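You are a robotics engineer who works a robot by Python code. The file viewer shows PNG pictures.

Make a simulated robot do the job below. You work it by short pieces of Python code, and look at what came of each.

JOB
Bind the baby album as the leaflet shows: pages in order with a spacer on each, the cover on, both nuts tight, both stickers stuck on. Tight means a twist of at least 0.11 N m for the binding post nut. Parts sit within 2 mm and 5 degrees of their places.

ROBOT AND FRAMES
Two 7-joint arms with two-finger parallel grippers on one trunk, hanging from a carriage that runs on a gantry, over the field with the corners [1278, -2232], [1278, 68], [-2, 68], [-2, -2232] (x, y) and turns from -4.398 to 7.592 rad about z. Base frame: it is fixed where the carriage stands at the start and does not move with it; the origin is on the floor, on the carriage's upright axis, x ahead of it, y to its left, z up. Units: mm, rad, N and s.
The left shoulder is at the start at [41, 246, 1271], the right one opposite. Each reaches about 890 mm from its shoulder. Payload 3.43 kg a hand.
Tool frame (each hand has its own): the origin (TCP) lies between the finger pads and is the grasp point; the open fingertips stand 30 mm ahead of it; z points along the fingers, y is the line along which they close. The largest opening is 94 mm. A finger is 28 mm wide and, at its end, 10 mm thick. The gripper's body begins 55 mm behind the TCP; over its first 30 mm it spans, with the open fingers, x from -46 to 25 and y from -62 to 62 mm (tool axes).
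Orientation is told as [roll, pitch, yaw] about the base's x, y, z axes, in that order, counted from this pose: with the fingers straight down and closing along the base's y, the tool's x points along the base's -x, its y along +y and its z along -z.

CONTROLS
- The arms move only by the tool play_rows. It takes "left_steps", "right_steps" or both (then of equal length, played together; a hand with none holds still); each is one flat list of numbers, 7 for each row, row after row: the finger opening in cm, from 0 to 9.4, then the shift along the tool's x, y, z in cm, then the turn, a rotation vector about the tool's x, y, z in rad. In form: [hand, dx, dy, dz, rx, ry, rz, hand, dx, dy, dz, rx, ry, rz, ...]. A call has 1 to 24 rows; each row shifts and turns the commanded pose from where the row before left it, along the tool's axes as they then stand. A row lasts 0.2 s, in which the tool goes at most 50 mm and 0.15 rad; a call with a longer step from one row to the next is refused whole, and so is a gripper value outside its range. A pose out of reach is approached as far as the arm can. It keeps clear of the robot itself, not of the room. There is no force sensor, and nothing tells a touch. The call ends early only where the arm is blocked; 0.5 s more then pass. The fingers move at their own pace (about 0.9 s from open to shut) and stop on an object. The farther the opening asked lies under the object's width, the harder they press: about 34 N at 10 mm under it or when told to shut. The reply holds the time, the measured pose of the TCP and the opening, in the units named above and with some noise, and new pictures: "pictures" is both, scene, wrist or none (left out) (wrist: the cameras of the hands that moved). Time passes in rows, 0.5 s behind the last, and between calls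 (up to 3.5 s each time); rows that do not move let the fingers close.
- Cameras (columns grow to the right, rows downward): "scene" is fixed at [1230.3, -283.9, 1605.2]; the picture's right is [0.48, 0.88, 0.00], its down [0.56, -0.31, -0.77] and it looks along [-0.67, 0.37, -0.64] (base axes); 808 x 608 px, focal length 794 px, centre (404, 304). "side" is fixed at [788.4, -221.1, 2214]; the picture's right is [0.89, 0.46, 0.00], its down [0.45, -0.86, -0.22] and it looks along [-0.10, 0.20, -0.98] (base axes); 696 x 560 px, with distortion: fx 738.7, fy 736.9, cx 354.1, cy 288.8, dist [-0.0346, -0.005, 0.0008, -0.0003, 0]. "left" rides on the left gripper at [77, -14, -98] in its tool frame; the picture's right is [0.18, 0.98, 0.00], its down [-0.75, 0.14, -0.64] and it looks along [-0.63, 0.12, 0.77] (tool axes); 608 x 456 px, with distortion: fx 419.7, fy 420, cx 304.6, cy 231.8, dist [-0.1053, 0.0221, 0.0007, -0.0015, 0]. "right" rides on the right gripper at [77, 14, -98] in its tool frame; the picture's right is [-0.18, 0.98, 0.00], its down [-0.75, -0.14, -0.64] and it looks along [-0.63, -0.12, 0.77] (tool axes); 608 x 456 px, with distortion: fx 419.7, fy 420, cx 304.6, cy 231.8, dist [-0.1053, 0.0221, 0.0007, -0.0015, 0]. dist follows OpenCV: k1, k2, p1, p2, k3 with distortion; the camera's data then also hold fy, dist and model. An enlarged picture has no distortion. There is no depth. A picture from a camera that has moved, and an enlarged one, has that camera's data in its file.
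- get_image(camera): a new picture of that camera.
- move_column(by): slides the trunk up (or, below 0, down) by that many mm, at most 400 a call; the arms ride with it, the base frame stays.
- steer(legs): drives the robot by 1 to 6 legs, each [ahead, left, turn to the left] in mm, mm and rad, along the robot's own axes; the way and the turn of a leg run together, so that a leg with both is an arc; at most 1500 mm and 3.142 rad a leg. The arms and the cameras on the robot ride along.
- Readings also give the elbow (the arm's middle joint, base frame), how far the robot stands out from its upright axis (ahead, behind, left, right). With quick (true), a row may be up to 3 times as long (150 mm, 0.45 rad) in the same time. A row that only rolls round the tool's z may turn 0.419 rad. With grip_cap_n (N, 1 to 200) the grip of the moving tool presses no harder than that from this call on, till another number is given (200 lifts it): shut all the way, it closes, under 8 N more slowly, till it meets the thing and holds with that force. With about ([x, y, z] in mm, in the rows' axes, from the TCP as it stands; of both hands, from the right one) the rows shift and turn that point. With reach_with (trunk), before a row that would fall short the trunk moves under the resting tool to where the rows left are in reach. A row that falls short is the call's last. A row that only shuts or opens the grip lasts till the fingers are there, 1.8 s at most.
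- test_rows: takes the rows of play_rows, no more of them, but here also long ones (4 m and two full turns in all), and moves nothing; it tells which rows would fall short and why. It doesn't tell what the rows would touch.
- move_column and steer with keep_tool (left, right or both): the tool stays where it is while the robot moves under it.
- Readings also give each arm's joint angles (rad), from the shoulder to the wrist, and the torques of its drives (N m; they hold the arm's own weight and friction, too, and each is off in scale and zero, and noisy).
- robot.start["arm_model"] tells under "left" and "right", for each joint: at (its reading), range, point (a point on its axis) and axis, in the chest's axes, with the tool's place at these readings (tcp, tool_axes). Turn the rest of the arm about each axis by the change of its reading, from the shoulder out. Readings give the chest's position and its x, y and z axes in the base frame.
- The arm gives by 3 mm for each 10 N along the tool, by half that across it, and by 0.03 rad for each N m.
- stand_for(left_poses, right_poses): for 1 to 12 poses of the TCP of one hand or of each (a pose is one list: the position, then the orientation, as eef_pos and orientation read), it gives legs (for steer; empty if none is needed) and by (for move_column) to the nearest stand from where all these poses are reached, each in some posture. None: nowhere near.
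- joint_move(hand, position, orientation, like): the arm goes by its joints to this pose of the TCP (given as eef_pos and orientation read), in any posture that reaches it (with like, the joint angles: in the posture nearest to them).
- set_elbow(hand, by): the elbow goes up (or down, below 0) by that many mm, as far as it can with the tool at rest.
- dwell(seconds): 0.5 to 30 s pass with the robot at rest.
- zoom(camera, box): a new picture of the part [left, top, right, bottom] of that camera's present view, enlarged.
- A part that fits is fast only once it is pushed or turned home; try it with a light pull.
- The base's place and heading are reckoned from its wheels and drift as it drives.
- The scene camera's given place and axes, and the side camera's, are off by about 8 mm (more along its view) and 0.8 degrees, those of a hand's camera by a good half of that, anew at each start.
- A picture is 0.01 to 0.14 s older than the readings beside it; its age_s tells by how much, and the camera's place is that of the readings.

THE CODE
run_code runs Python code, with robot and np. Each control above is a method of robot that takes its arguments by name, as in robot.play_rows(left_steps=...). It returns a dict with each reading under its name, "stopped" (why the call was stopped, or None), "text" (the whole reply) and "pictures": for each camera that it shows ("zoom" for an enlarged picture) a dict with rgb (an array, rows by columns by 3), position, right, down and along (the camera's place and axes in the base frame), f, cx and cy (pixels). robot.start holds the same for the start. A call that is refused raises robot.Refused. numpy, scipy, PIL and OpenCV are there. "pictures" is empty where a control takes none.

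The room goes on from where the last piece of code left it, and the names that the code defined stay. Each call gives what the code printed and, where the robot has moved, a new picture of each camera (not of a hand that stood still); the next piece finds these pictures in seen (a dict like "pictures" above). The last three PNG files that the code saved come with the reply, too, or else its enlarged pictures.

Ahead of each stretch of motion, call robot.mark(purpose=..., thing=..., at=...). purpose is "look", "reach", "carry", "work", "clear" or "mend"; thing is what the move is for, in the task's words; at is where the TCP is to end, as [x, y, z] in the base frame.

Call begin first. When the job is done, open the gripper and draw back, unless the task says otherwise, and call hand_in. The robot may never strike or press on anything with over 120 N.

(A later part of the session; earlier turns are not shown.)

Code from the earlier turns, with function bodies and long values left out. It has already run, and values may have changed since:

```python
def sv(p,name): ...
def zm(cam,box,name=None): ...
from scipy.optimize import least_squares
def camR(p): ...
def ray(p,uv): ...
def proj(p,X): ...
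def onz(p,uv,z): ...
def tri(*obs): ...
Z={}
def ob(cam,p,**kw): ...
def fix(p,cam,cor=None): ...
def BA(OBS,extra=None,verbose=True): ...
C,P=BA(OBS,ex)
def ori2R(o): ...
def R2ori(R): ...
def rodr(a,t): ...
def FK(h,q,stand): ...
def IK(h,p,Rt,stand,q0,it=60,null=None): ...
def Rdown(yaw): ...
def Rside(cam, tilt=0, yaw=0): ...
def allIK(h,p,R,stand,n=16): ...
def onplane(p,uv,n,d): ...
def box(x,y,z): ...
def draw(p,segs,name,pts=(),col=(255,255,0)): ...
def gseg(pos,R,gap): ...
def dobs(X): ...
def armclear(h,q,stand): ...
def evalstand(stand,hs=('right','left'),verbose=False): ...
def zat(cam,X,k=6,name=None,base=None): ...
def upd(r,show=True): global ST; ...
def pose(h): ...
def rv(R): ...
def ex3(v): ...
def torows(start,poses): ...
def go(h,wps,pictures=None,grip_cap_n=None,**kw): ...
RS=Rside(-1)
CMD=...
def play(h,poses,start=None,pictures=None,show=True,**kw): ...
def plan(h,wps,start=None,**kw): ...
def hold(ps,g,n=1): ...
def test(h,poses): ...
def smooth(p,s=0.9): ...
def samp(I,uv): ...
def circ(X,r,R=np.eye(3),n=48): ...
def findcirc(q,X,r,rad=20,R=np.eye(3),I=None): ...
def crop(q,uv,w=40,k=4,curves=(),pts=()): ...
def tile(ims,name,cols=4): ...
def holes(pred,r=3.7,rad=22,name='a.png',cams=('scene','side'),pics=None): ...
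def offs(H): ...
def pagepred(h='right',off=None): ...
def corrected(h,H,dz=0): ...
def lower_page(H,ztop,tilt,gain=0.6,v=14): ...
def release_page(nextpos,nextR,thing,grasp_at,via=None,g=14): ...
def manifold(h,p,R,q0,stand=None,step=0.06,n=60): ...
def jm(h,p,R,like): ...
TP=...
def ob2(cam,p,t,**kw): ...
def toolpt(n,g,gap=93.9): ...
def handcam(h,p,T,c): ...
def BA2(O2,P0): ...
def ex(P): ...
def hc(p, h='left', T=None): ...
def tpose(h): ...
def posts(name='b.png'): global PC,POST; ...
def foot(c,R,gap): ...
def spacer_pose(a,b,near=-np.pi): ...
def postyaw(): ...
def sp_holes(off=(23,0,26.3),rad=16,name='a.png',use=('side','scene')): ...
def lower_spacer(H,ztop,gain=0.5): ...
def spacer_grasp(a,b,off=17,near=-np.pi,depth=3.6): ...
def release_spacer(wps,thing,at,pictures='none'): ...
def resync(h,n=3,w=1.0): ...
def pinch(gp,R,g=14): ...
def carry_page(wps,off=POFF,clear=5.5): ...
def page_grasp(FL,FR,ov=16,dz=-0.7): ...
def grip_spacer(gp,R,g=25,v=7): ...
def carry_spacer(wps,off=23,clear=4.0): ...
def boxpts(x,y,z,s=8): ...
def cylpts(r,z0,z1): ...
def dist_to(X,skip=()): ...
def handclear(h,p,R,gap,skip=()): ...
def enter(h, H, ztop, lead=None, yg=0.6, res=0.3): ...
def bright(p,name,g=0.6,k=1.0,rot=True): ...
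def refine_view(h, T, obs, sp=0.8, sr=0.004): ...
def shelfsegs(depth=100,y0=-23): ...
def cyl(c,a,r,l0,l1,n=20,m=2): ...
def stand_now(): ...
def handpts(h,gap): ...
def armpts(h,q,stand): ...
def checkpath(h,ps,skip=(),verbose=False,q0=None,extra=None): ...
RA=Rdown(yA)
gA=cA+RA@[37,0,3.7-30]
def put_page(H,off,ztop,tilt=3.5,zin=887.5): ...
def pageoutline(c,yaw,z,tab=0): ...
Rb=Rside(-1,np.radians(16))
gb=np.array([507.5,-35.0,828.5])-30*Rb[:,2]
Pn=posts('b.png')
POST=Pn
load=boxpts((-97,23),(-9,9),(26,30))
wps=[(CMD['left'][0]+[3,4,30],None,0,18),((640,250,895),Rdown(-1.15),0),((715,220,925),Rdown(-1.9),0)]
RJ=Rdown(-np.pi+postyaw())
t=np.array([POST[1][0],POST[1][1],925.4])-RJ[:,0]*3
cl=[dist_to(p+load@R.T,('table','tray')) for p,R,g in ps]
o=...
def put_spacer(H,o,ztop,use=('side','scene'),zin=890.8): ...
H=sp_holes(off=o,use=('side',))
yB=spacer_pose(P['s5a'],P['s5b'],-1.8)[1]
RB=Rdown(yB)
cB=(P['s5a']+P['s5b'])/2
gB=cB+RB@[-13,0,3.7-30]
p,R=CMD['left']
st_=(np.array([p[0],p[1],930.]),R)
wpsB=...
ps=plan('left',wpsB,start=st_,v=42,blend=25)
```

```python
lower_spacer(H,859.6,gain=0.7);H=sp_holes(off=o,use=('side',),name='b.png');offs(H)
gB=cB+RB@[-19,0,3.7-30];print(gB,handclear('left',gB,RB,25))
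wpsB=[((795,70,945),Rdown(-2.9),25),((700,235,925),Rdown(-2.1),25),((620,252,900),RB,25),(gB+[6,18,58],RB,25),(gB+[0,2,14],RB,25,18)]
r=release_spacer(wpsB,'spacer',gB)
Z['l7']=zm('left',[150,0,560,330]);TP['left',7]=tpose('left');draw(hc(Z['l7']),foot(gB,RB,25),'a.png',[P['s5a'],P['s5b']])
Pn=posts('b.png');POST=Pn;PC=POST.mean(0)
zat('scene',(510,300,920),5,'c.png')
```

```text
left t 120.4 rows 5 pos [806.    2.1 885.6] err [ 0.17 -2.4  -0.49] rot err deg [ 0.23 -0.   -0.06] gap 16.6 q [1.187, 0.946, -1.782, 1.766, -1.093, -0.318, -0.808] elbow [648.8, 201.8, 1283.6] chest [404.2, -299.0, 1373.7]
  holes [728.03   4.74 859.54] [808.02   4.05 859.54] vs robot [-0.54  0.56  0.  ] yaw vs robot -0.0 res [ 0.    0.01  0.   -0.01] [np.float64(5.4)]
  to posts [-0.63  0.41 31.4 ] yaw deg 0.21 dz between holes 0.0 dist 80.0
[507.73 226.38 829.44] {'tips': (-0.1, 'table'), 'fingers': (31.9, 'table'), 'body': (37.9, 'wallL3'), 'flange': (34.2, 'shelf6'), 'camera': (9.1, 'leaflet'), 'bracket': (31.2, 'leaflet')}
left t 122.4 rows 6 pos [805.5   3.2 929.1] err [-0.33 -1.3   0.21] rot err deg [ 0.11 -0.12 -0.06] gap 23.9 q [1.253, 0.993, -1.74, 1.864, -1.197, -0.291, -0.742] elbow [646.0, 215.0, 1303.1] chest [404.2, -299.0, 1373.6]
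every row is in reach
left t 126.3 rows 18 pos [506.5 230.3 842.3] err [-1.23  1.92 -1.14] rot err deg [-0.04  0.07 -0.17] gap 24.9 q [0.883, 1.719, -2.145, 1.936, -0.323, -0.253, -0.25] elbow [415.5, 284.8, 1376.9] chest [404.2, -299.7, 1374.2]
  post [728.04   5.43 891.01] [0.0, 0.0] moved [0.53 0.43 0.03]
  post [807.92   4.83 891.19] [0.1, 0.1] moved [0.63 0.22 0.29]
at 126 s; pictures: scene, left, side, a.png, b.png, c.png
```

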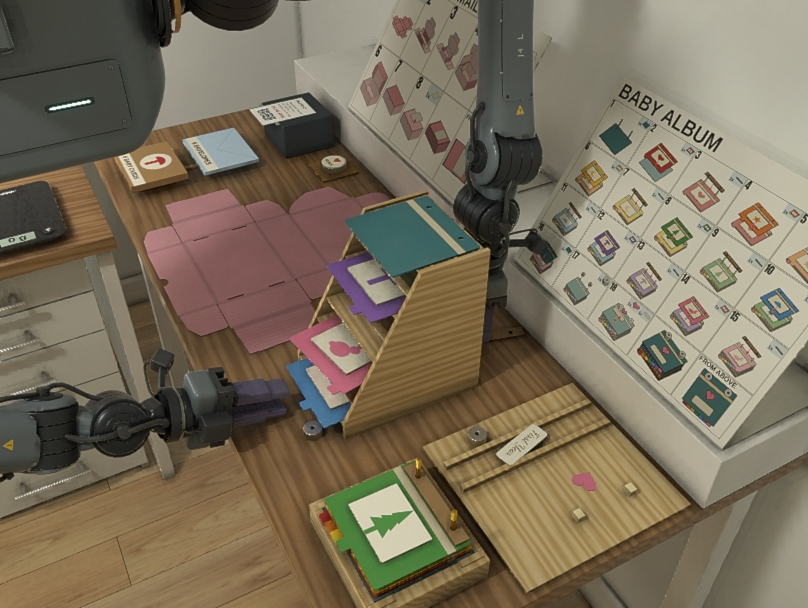

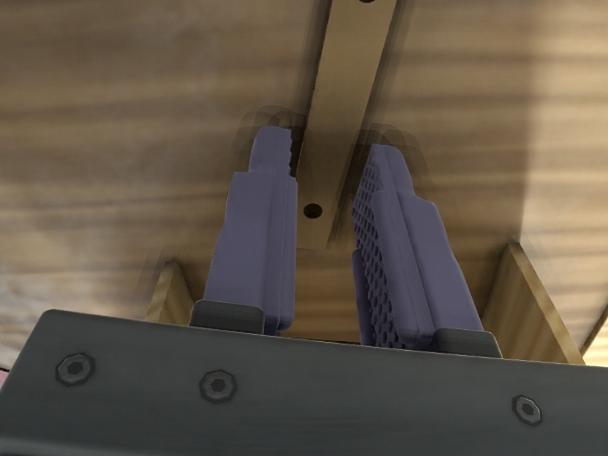

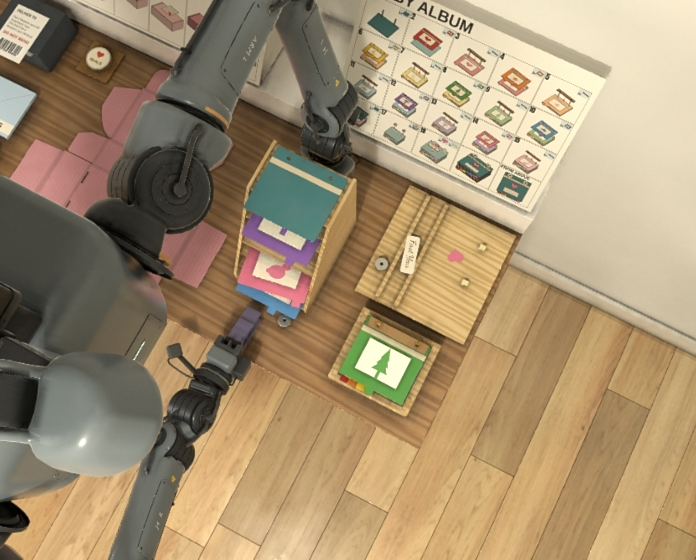

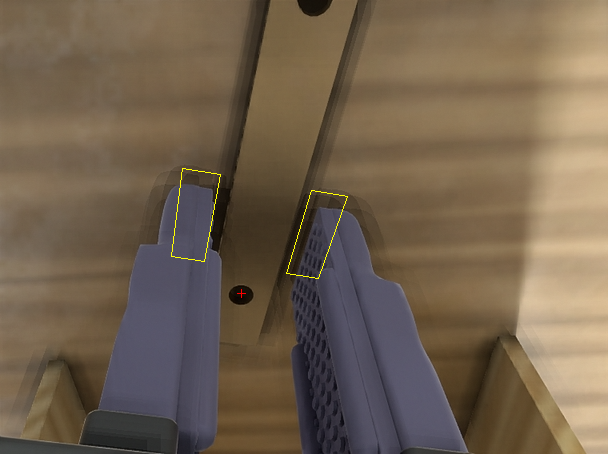

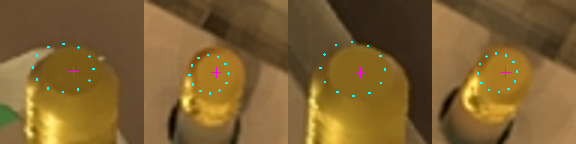

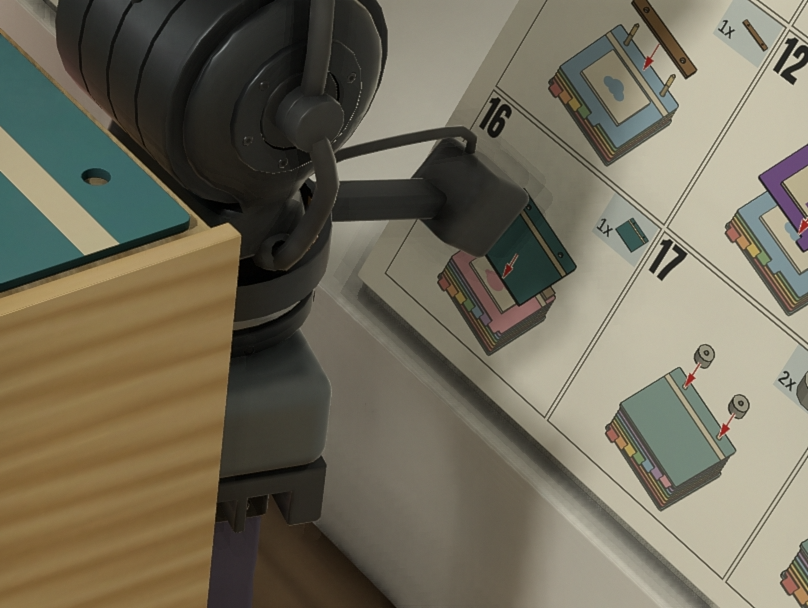

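```python
CUR='blue page'
Rb2=Rside(-1,np.radians(9));gb2=np.array([507.5,-34.2,842.0])-30*Rb2[:,2]
robot.mark(purpose='reach',thing=CUR,at=[float(x) for x in gb2.round()])
ps=plan('right',[(gb,Rb,22)],v=18)
ps+=plan('right',[(gb2,Rb2,22)],start=(gb,Rb),v=6,w=0.06,ease=False);ps=hold(ps,0)
print([ (min(handclear('right',p,R,22).values())) for p,R,g in ps])
r=play('right',ps,pictures='none')
zat('scene',(510,-50,835),5,'a.png')
```

```text
[(9.7, 'table'), (7.0, 'table'), (6.6, 'table'), (6.4, 'table'), (6.3, 'table'), (6.9, 'table'), (7.6, 'table'), (8.4, 'table'), (8.4, 'table')]
right t 129.0 rows 9 pos [507.8 -62.4 846.1] err [ 0.3   1.43 -0.59] rot err deg [-0.04 -0.06 -0.23] gap 0.5 q [0.431, 0.094, -2.077, 1.344, 0.442, 0.157, 2.096] elbow [571.5, -551.9, 1059.3] chest [404.1, -299.6, 1374.3]
at 129 s; pictures: scene, right, side, a.png
```

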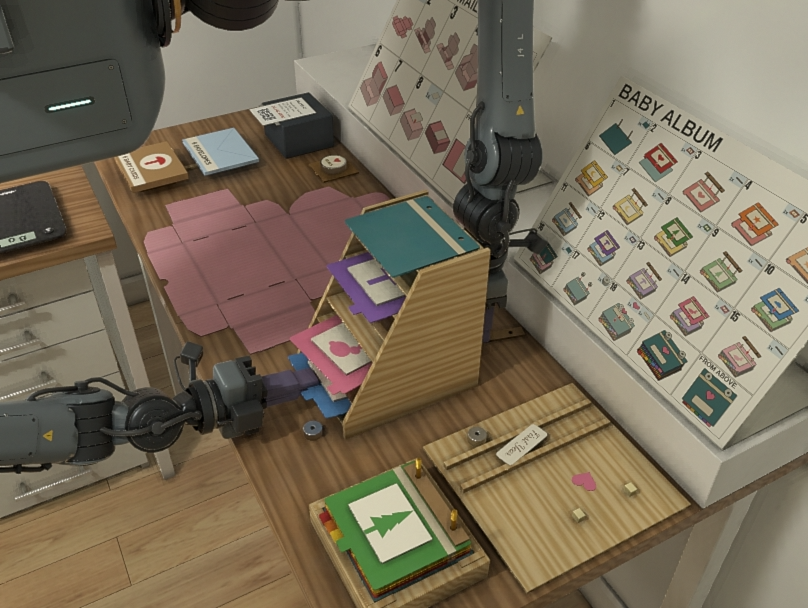

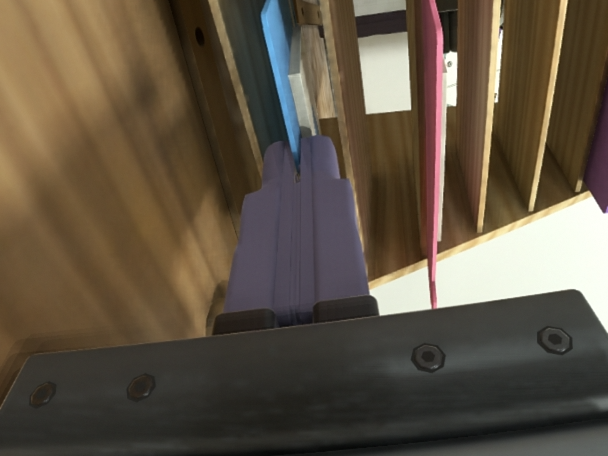

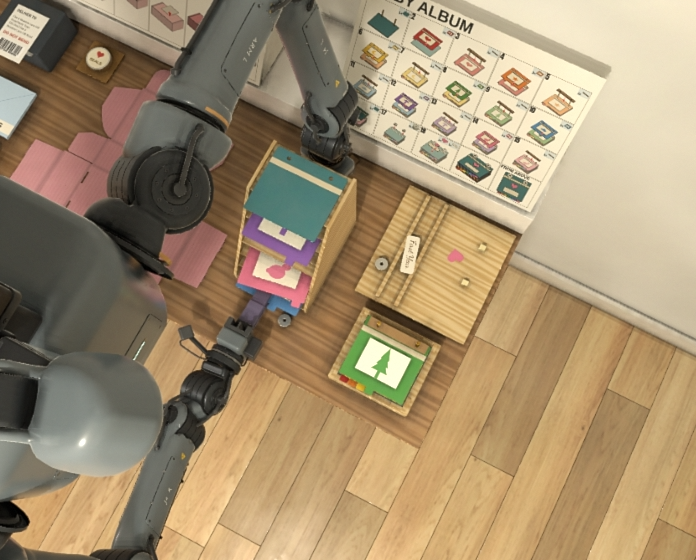

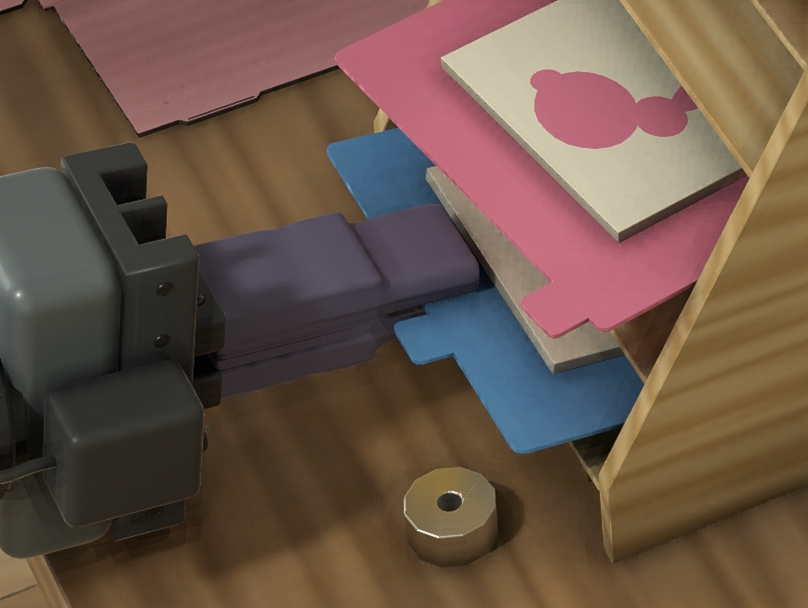

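```python
Z['ru8']=zm('right',[150,0,290,220]);TP['right',8]=tpose('right');bright(Z['ru8'],'c.png',0.6)
off=np.array([-7,1.5,123.0])
r=carry_page([(gb2+[0,-18,3],Rb2,0,20),(gb2+[0,-128,6],Rb2,0,34),((605,-190,918),RS,0)],off=off)
H=holes(pagepred(off=off),rad=30);offs(H);off=(H.mean(0)-CMD['right'][0])@CMD['right'][1];print(off)
```

```text
right t 132.3 rows 15 pos [ 759.7 -116.1  896.5] err [-0.34  1.71 -0.1 ] rot err deg [-0.16  0.06 -0.08] gap 0.3 q [0.723, 0.171, -1.894, 1.138, 0.384, 0.572, 2.454] elbow [658.6, -574.4, 1114.0] chest [404.2, -299.6, 1374.3]
  hole [727.39   7.91 897.06] [0.0, 0.0] [np.float64(6.3), np.float64(8.4)]
  hole [807.21   7.62 897.11] [0.1, 0.1] [np.float64(7.0), np.float64(8.0)]
  to posts [ 0.67 -2.64 -5.99] yaw deg -0.23 dz between holes 0.06 dist 79.82
[ -6.3    0.49 125.63]
at 132 s; pictures: scene, right, side, c.png, a.png
```

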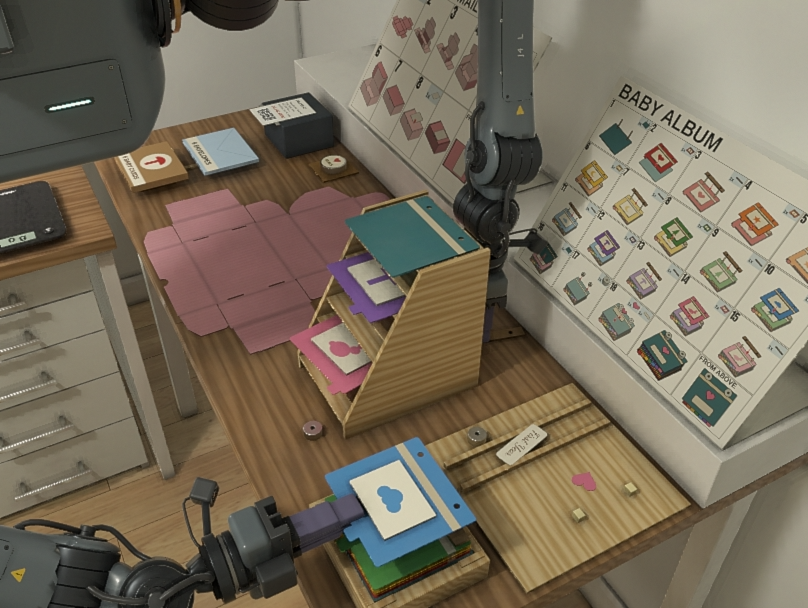

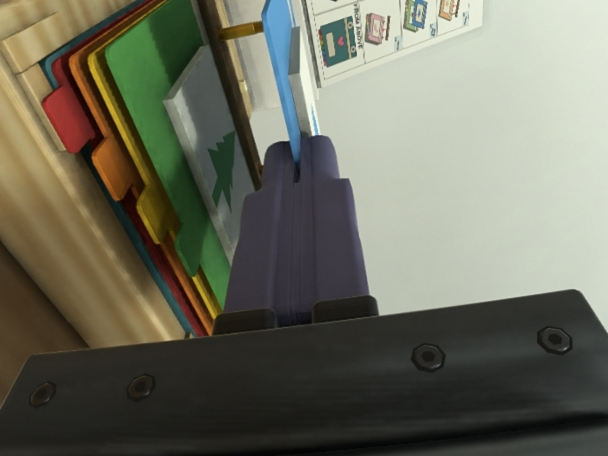

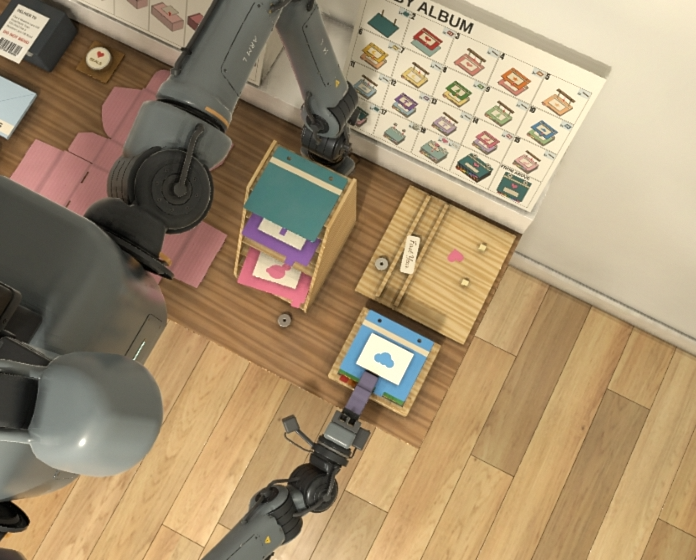

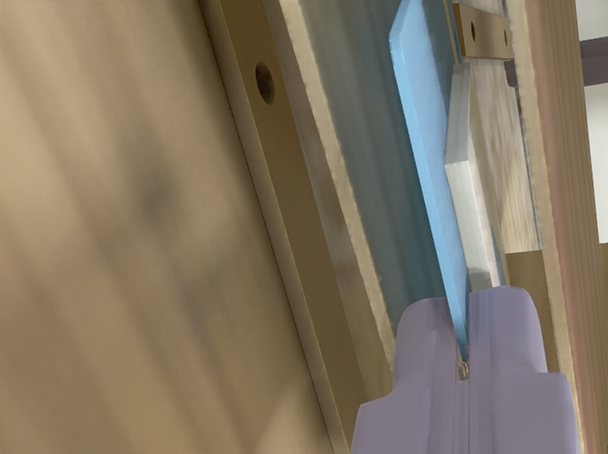

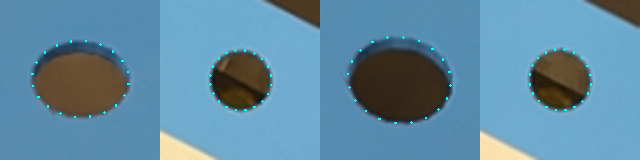

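```python
H=put_page(H,off,863.5)
gv,Rv,yw_=page_grasp(P['puFL'],P['puFR'],ov=15.5,dz=-0.8);print(gv,np.degrees(yw_))
if abs(H[:,2].mean()-863.5)<2.5:
    r=release_page(gv-Rv[:,2]*40,Rv,'purple page',gv.round(),via=[((670,-160,925),Rv,14),((530,-115,972),Rv,14)])
    zat('scene',(766,-40,860),4,'c.png')
    Pn=posts('a.png');POST=Pn;PC=POST.mean(0)
```

```text
to posts [ 0.67 -2.64 -5.99] yaw deg -0.23 dz between holes 0.06 dist 79.82
right t 133.8 rows 6 pos [ 759.4 -121.3  887.9] err [-0.93 -1.25  0.89] rot err deg [-0.16 -0.06 -0.06] gap 0.3 q [0.705, 0.164, -1.888, 1.101, 0.384, 0.599, 2.449] elbow [654.1, -569.8, 1110.5] chest [404.1, -299.6, 1374.3]
  hole [728.32   4.48 887.14] [0.1, 0.1] [np.float64(6.1), np.float64(7.7)]
  hole [808.18   4.03 887.27] [0.0, 0.0] [np.float64(6.4), np.float64(7.9)]
  to posts [-0.27  0.88  3.89] yaw deg -0.11 dz between holes 0.14 dist 79.86
right t 135.1 rows 4 pos [ 758.3 -119.5  870.4] err [-1.86 -0.19 -0.5 ] rot err deg [ 0.13 -0.08 -0.06] gap 0.3 q [0.707, 0.15, -1.899, 1.077, 0.353, 0.572, 2.436] elbow [654.9, -564.5, 1106.1] chest [404.1, -299.6, 1374.3]
  hole [726.44   7.34 862.86] [1.6, 1.6] [np.float64(5.3), np.float64(5.6)]
  hole [807.07   4.64 864.71] [0.1, 0.1] [np.float64(5.2), np.float64(5.8)]
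  to posts [ 1.22 -0.86 27.31] yaw deg 1.48 dz between holes 1.85 dist 80.69
[512.65   6.   976.06] 0.004312980249465059
right t 137.2 rows 7 pos [ 760.  -162.7  872.2] err [-0.16 -1.39 -0.7 ] rot err deg [ 0.07 -0.08 -0.17] gap 4.5 q [0.738, 0.258, -1.941, 1.173, 0.394, 0.581, 2.452] elbow [661.6, -603.8, 1117.6] chest [404.1, -299.6, 1374.0]
right t 139.7 rows 11 pos [513.7 -35.3 974.9] err [ 1.05 -1.3  -1.16] rot err deg [-0.16  0.   -0.35] gap 13.8 q [0.543, 0.101, -2.056, 1.651, 0.482, 0.026, 2.077] elbow [605.8, -551.4, 1077.2] chest [404.2, -299.6, 1374.7]
  post [727.79   5.59 890.8 ] [0.0, 0.0] moved [-0.25  0.16 -0.21]
  post [807.58   5.17 890.72] [0.1, 0.1] moved [-0.34  0.34 -0.47]
at 140 s; pictures: scene, right, side, b.png, c.png, a.png
```

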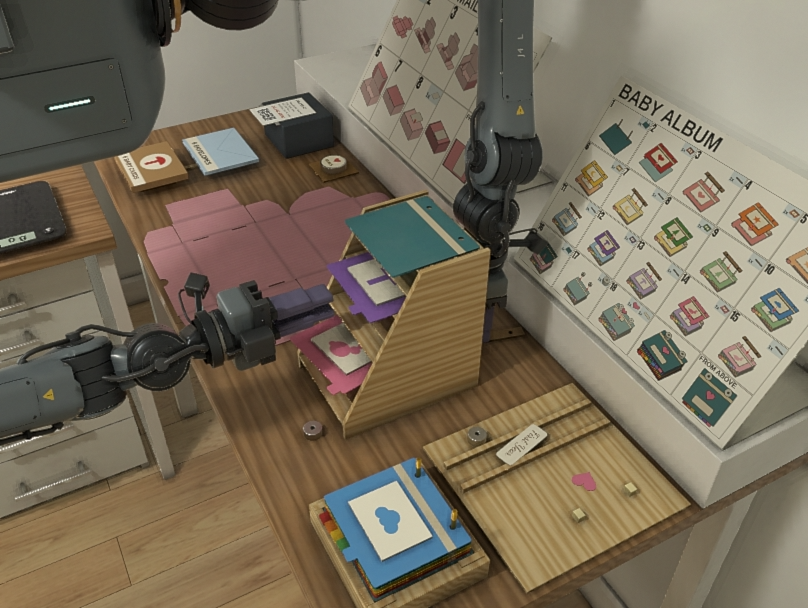

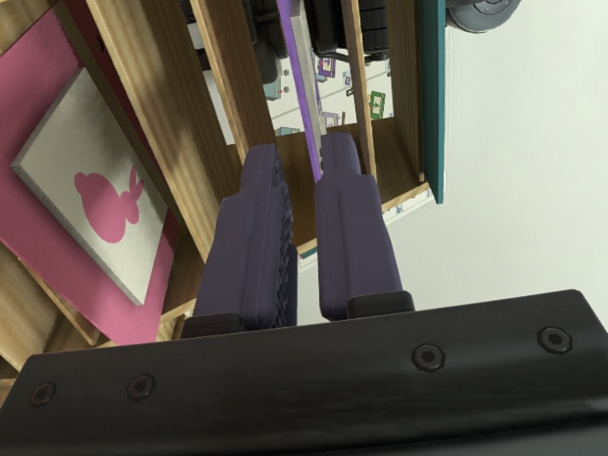

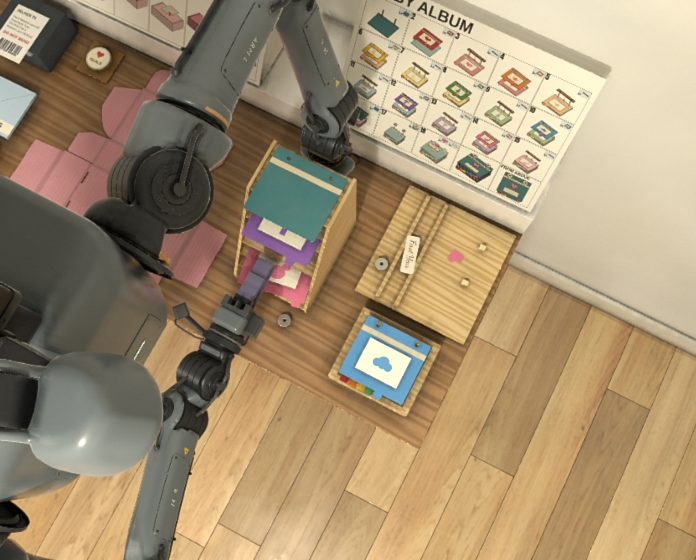

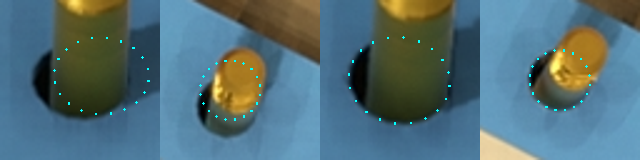

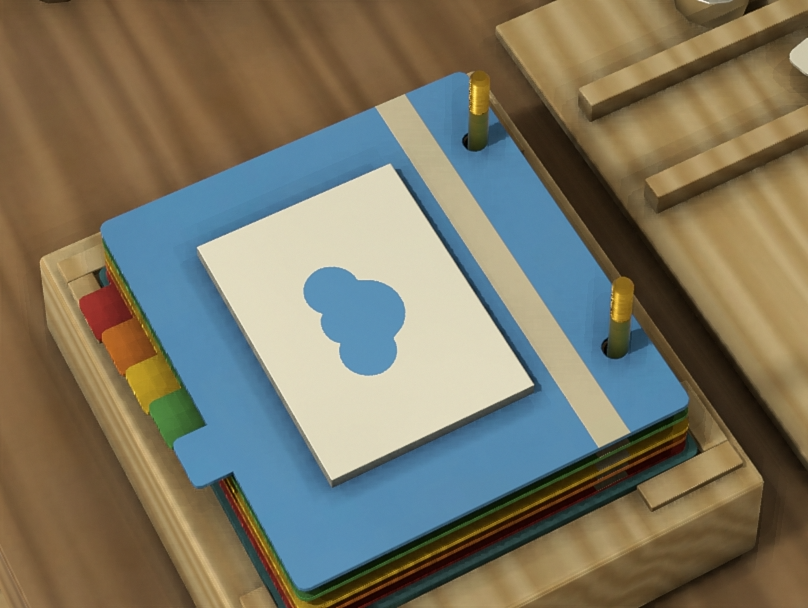

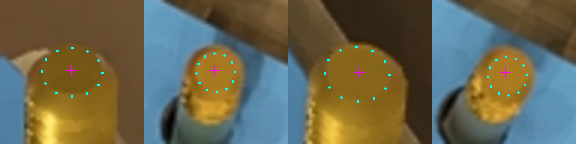

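```python
def poly_samples(poly,step=2.5,closed=True,margin=0):
    poly=np.array(poly,float);Pp=[];Nn=[]
    for a,b in zip(poly,np.roll(poly,-1,0)) if closed else zip(poly[:-1],poly[1:]):
        L_=np.linalg.norm(b-a)
        if L_<1e-6: continue
        t=(b-a)/L_;n=max(1,int(round((L_-2*margin)/step)))
        for s in margin+(np.arange(n)+0.5)*(L_-2*margin)/n: Pp.append(a+t*s);Nn.append([t[1],-t[0]])
    return np.array(Pp),np.array(Nn)
def place(S,x):
    Rz=rodr([0,0,1],x[3]);return np.c_[S[:,:2],np.zeros(len(S))]@Rz.T+x[:3]
def edge_fit(Qs,S,N,x0,ranges=(8,4,2.5),zs=1.0,mask=None,name=None,scale=False,verbose=True):
    x=np.r_[np.array(x0,float),1.0,1.0];Is=[smooth(q,0.8) for q in Qs]
    for rg in ranges:
        data=[]
        for k,(q,I) in enumerate(zip(Qs,Is)):
            W=place(S*x[4:6],x);u=proj(q,W);u2=proj(q,place(S*x[4:6]+0.2*np.c_[-N[:,1],N[:,0]],x));t=u2-u;t/=np.linalg.norm(t,axis=1)[:,None];n=np.c_[t[:,1],-t[:,0]]
            ss=np.arange(-rg,rg+0.01,0.25);U=u[:,None]+ss[None,:,None]*n[:,None]
            g=np.linalg.norm(samp(I,U+0.7*n[:,None])-samp(I,U-0.7*n[:,None]),axis=-1);j=g.argmax(1);gm=g.max(1)
            Hh,Ww=I.shape[:2];ok=(gm>5)&(j>0)&(j<len(ss)-1)&(u[:,0]>8)&(u[:,0]<Ww-8)&(u[:,1]>8)&(u[:,1]<Hh-8)
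            if mask is not None: ok&=mask(k,S,N)
            data.append((q,ok,u+ss[j][:,None]*n,n))
        def res(y):
            r=[((proj(q,place(S*y[4:6],y))-e)*n).sum(1)[ok] for q,ok,e,n in data]
            return np.r_[np.concatenate(r),(y[2]-x0[2])/zs*2,(y[4:6]-1)/(0.05 if scale else 1e-5)]
        s=least_squares(res,x,loss='cauchy',f_scale=0.6,x_scale=[1,1,1,0.02,0.02,0.02]);x=s.x
    if verbose: print('  fit',x[:3],'yaw',round(np.degrees(x[3]),2),'scale',np.round(x[4:6],4).tolist(),'n',[int(d[1].sum()) for d in data],'med res',round(float(np.median(np.abs(s.fun[:-3]))),2))
    if name:
        ims=[]
        for q,ok,e,n in data:
            u=proj(q,place(S*x[4:6],x));c=(u.min(0)+u.max(0))/2;w=int((u.max(0)-u.min(0)).max()/2+15);ims.append(crop(q,c,w,210/w,[u[ok]]))
        tile(ims,name,3)
    return x
SP,NP_=poly_samples([(-65,-110),(65,-110),(65,10),(-65,10)],3,margin=5)
def page_check(z,name='a.png',S=SP,N=NP_,scale=False):
    Qs=[fix(zat(c,PC+[0,-50,z-PC[2]],k),c) for c,k in (('scene',4.3),('side',5.5))]
    x=edge_fit(Qs,S,N,[PC[0],PC[1],z,postyaw()],name=name,scale=scale,ranges=(6,3,2))
    c=place(np.array([[0,-50.]]),x)[0];c0=place(np.array([[0,-50.]]),np.r_[PC,postyaw()])[0]
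    print('  holes off',(x[:2]-PC[:2]),'centre off',(c-c0)[:2],'yaw off',round(np.degrees(x[3]-postyaw()),2));return x
x=page_check(860.3,scale=True)
r=grip_spacer(gB+[0.3,-0.5,0.3],RB)
load=boxpts((-41,79),(-9,9),(26,30))
wps=[(CMD['left'][0]+[2,6,35],None,0,18),(gB+[25,22,72],RB,0),((620,252,905),RB,0),((705,215,930),Rdown(-2.2),0)]
RJ=Rdown(-np.pi+postyaw());t=np.array([POST[1][0]+0.5,POST[1][1],925.4])-RJ[:,0]*59
ps=plan('left',wps+[(t+[0,40,16],RJ,0),(t+[0,4,9],RJ,0,25),(t,RJ,0,10)],v=40,blend=15);print(len(ps));checkpath('left',[(a,b,17) for a,b,c in ps],extra=load,skip=('table',))
```

```text
fit [767.66   4.51 860.8 ] yaw -0.35 scale [1.0055, 1.0018] n [144, 121] med res 0.15
  holes off [-0.02 -0.87] centre off [-0.06 -0.87] yaw off -0.04
left t 141.5 rows 5 pos [507.4 225.8 829.8] err [-0.63 -0.08  0.06] rot err deg [-0.04  0.07 -0.17] gap 17.2 q [0.867, 1.67, -2.164, 1.906, -0.286, -0.258, -0.232] elbow [427.6, 285.0, 1364.1] chest [404.2, -299.6, 1374.7]
20
margin 0.26 q end [ 1.15  1.1  -1.7   2.03 -1.19 -0.39 -0.7 ] {'tips': (42.6, 'ledge', 5), 'fingers': (44.5, 'ledge', 5), 'body': (25.2, 'wallR8', 5), 'flange': (23.6, 'shelf7', 2), 'camera': (11.2, 'leaflet', 0), 'bracket': (33.3, 'leaflet', 0), 'j6': (12.0, 'shelf7', 0), 'j5': (39.9, 'shelf7', 0), 'fore': (69.3, 'shelf7', 0), 'elbow': (150.6, 'wall', 1), 'load': (-16.4, 'ledge', 4)}
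at 142 s; pictures: scene, left, side, a.png
```

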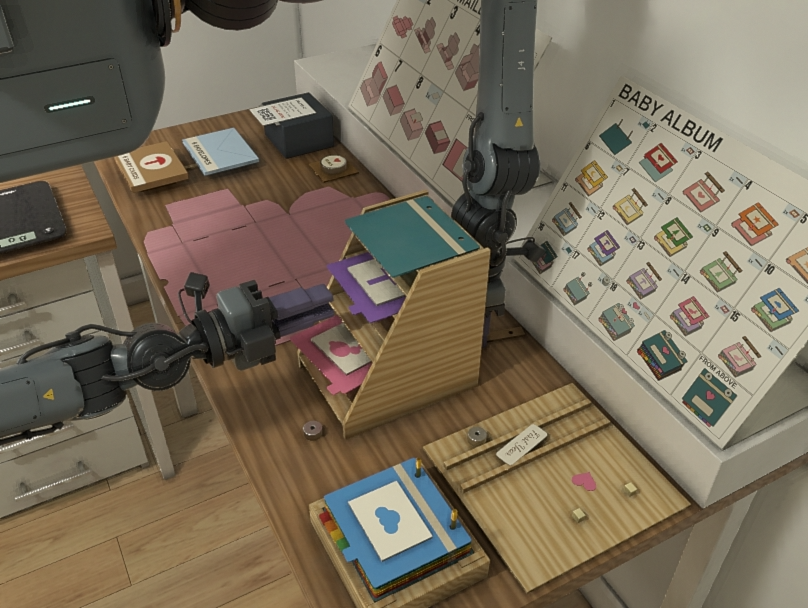

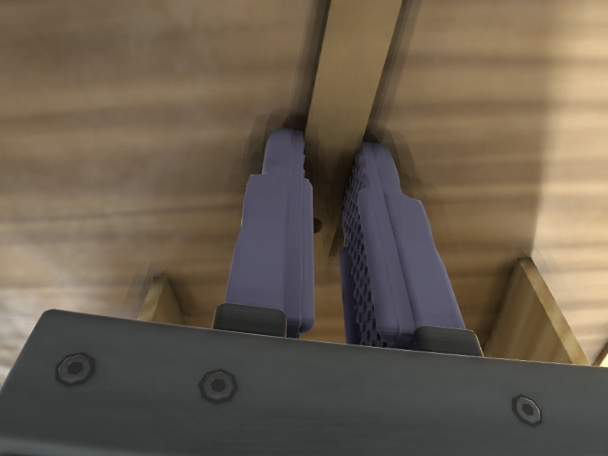

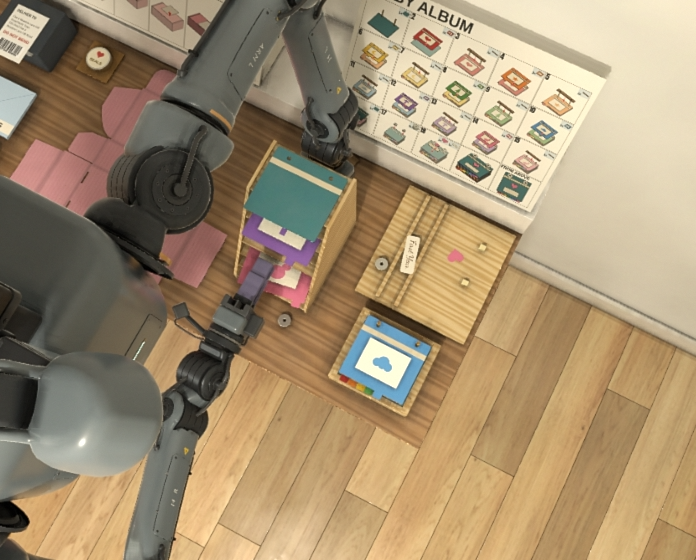

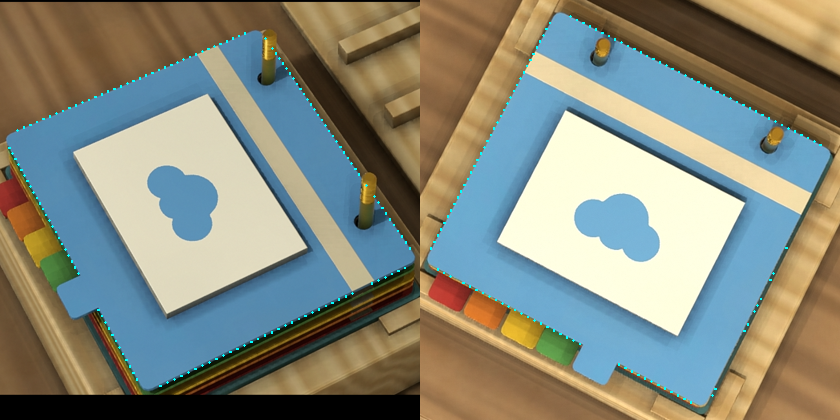

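```python
wps=[(CMD['left'][0]+[1,1,16],Rdown(-1.92),0,14),((545,238,878),Rdown(-2.42),0),((645,240,908),Rdown(-2.7),0),((725,180,938),Rdown(-2.95),0)]
ps=plan('left',wps+[(t+[0,40,16],RJ,0),(t+[0,4,9],RJ,0,25),(t,RJ,0,10)],v=40,blend=15);print(len(ps));checkpath('left',[(a,b,17) for a,b,c in ps],extra=load,skip=('table',))
cl=min(dist_to(p+load@R.T,('table','tray')) for p,R,g in ps);print(cl,test('left',ps))
if cl[0]>5:
    robot.mark(purpose='carry',thing='spacer',at=[749,5,891])
    r=play('left',ps,pictures='none')
    B=zm('left',[220,120,440,300],'c.png');p,R=tpose('left');q=hc(B);uv,s=findcirc(q,p+R@[-21,0,26.3],3.7,12);o=(onz(q,uv,p[2]-26.3)-p)@R;print(o,s)
    o=np.array([59,0,26.3]);H=sp_holes(off=o,use=('scene',));offs(H)
    draw(fix(zat('side',PC,6),'side'),[(H[1]+R@a,H[1]+R@b) for a,b in box((-100,20),(-9,9),(0,0.01))],'b.png',H)
```

```text
18
margin 0.24 q end [ 1.12  1.1  -1.65  2.03 -1.21 -0.39 -0.71] {'tips': (34.7, 'wallR2', 6), 'fingers': (30.6, 'wallR4', 6), 'body': (6.8, 'wallR7', 6), 'flange': (18.9, 'wallR11', 6), 'camera': (11.2, 'leaflet', 0), 'bracket': (33.3, 'leaflet', 0), 'j6': (11.5, 'shelf7', 0), 'j5': (39.1, 'shelf7', 0), 'fore': (68.5, 'shelf7', 0), 'elbow': (150.7, 'wall', 1), 'load': (7.4, 'ledge', 0)}
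(7.4, 'ledge') every row is in reach
left t 145.4 rows 18 pos [748.1   6.5 923.5] err [-0.98  1.02 -1.9 ] rot err deg [ 0.11  0.06 -0.02] gap 17.2 q [1.1, 1.101, -1.63, 2.035, -1.22, -0.4, -0.702] elbow [604.8, 235.1, 1288.1] chest [403.6, -299.3, 1373.1]
[-20.63   0.09  26.32] 3.5437914416700633
  holes [725.5    6.91 898.19] [805.49   6.47 898.19] vs robot [-2.07  0.75  0.06] yaw vs robot 0.0 res [0.   0.01 0.06 0.01] [np.float64(6.9)]
  to posts [ 2.19 -1.31 -7.44] yaw deg 0.01 dz between holes 0.0 dist 80.0
at 145 s; pictures: scene, left, side, c.png, a.png, b.png
```

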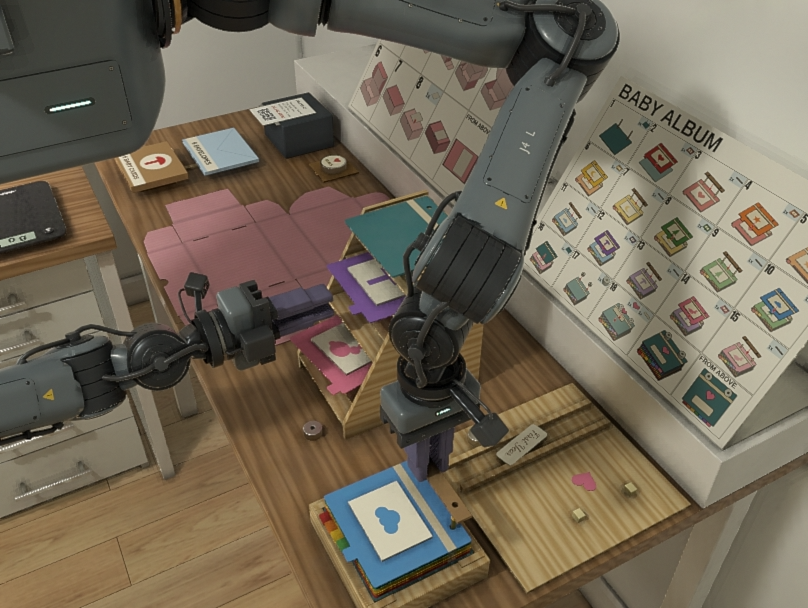

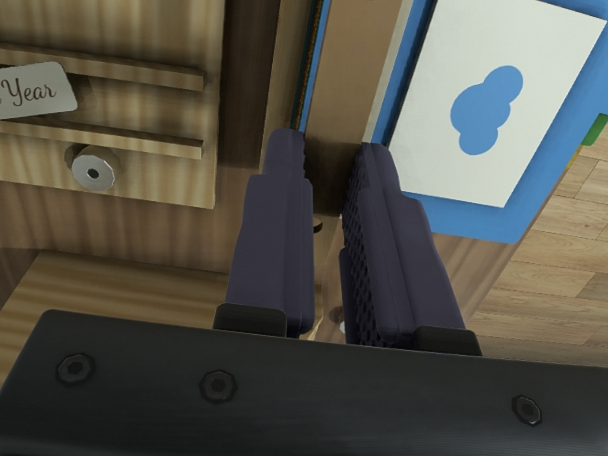

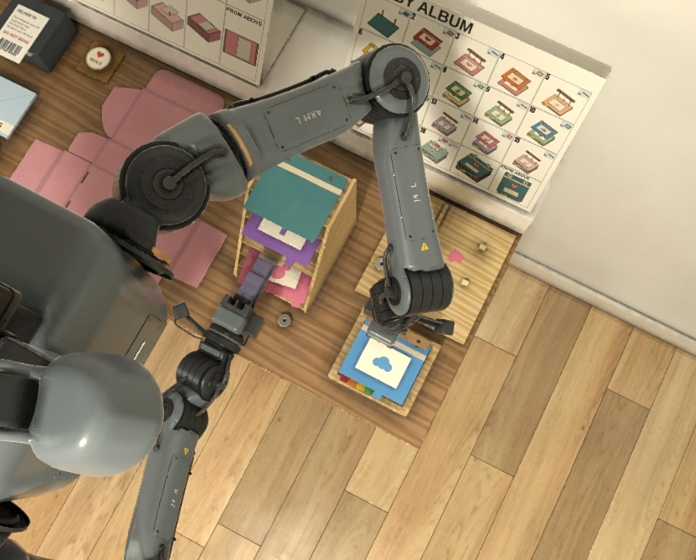

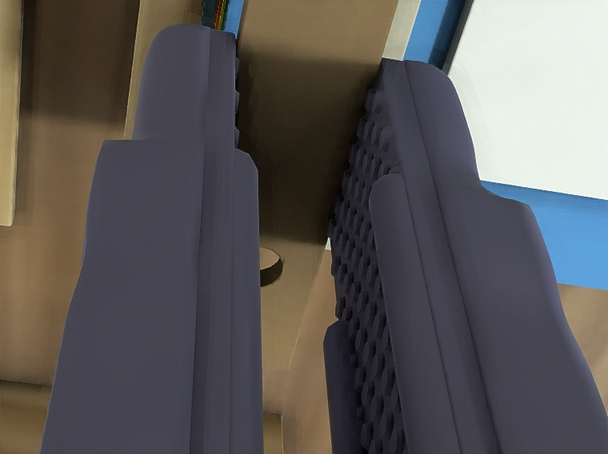

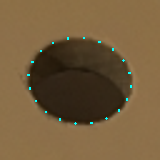

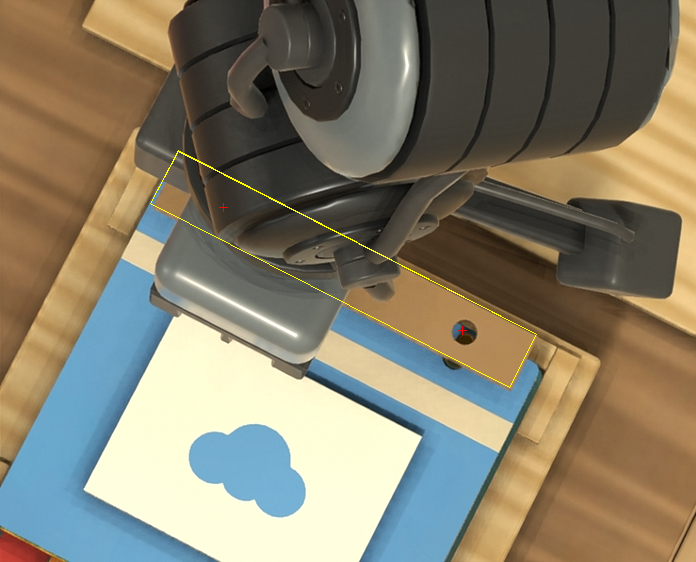

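```python
def sp_holes(off=(23,0,26.3),rad=16,name='a.png',use=((0,'side'),(1,'scene'))):
    use=[(0 if u=='side' else 1,u) if isinstance(u,str) else u for u in use]
    p,R=tpose('left');near=p+R@np.array(off,float);far=near-80*R[:,0];obs=[];ims=[]
    for i,c in use:
        X=(far,near)[i];q=fix(zat(c,X,6),c);uv,s=findcirc(q,X,3.7,rad);obs.append((i,q,uv,s))
    y0=np.arctan2(R[1,0],R[0,0])
    def HH(x): d=np.array([np.cos(x[3]),np.sin(x[3]),0])*40;return np.array([x[:3]-d,x[:3]+d])
    c0=(near+far)/2
    def res(x):
        H=HH(x);r=[(proj(q,H[i])-uv)/0.8 for i,q,uv,s in obs];return np.r_[np.concatenate(r),(x[2]-c0[2])/1.0,(x[3]-y0)/0.003,(x[:2]-c0[:2])/8]
    s=least_squares(res,np.r_[c0,y0]);H=HH(s.x)
    for i,q,uv,sc_ in obs: ims.append(crop(q,uv,32,2.5,[proj(q,circ(H[i],3.7,n=20)[0])]))
    print('  holes',H[0],H[1],'vs robot',s.x[:3]-c0,'yaw vs robot',round(np.degrees(s.x[3]-y0),2),'res',s.fun[:2*len(obs)],[round(o[3],1) for o in obs]);tile(ims,name);return H
U=((1,'side'),(1,'scene'))
H=sp_holes(off=o,use=U)
H=put_spacer(H,o,865.2,use=U)
```

```text
holes [725.94   6.59 898.9 ] [805.94   6.15 898.9 ] vs robot [-1.63  0.43  0.77] yaw vs robot 0.0 res [-0.03 -0.34 -0.1   0.22] [np.float64(7.0), np.float64(6.9)]
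  to posts [ 1.74 -0.99 -8.14] yaw deg 0.02 dz between holes 0.0 dist 80.0
left t 146.9 rows 6 pos [749.4   4.  916.1] err [-1.08 -0.68 -1.2 ] rot err deg [ 0.11  0.06 -0.03] gap 17.2 q [1.086, 1.086, -1.635, 2.009, -1.201, -0.408, -0.717] elbow [607.3, 229.1, 1286.2] chest [403.5, -299.2, 1373.1]
  holes [728.66   5.21 890.64] [808.66   4.76 890.64] vs robot [-0.26  0.69  0.26] yaw vs robot 0.0 res [-0.04 -0.09 -0.01  0.07] [np.float64(7.5), np.float64(8.0)]
  to posts [-0.98  0.4   0.12] yaw deg 0.02 dz between holes 0.0 dist 80.0
left t 148.1 rows 4 pos [748.4   4.6 893.8] err [-1.59 -0.28  1.94] rot err deg [ 0.11  0.06 -0.03] gap 17.2 q [1.042, 1.065, -1.651, 1.955, -1.14, -0.433, -0.764] elbow [609.9, 228.8, 1273.2] chest [403.6, -299.3, 1373.1]
  holes [727.73   5.61 866.46] [807.73   5.16 866.46] vs robot [-0.44  0.7  -0.05] yaw vs robot 0.0 res [ 0.59 -0.5  -0.46  0.08] [np.float64(5.2), np.float64(5.6)]
  to posts [-0.05 -0.01 24.29] yaw deg 0.02 dz between holes 0.0 dist 80.0
at 148 s; pictures: scene, left, side, a.png, c.png, b.png
```

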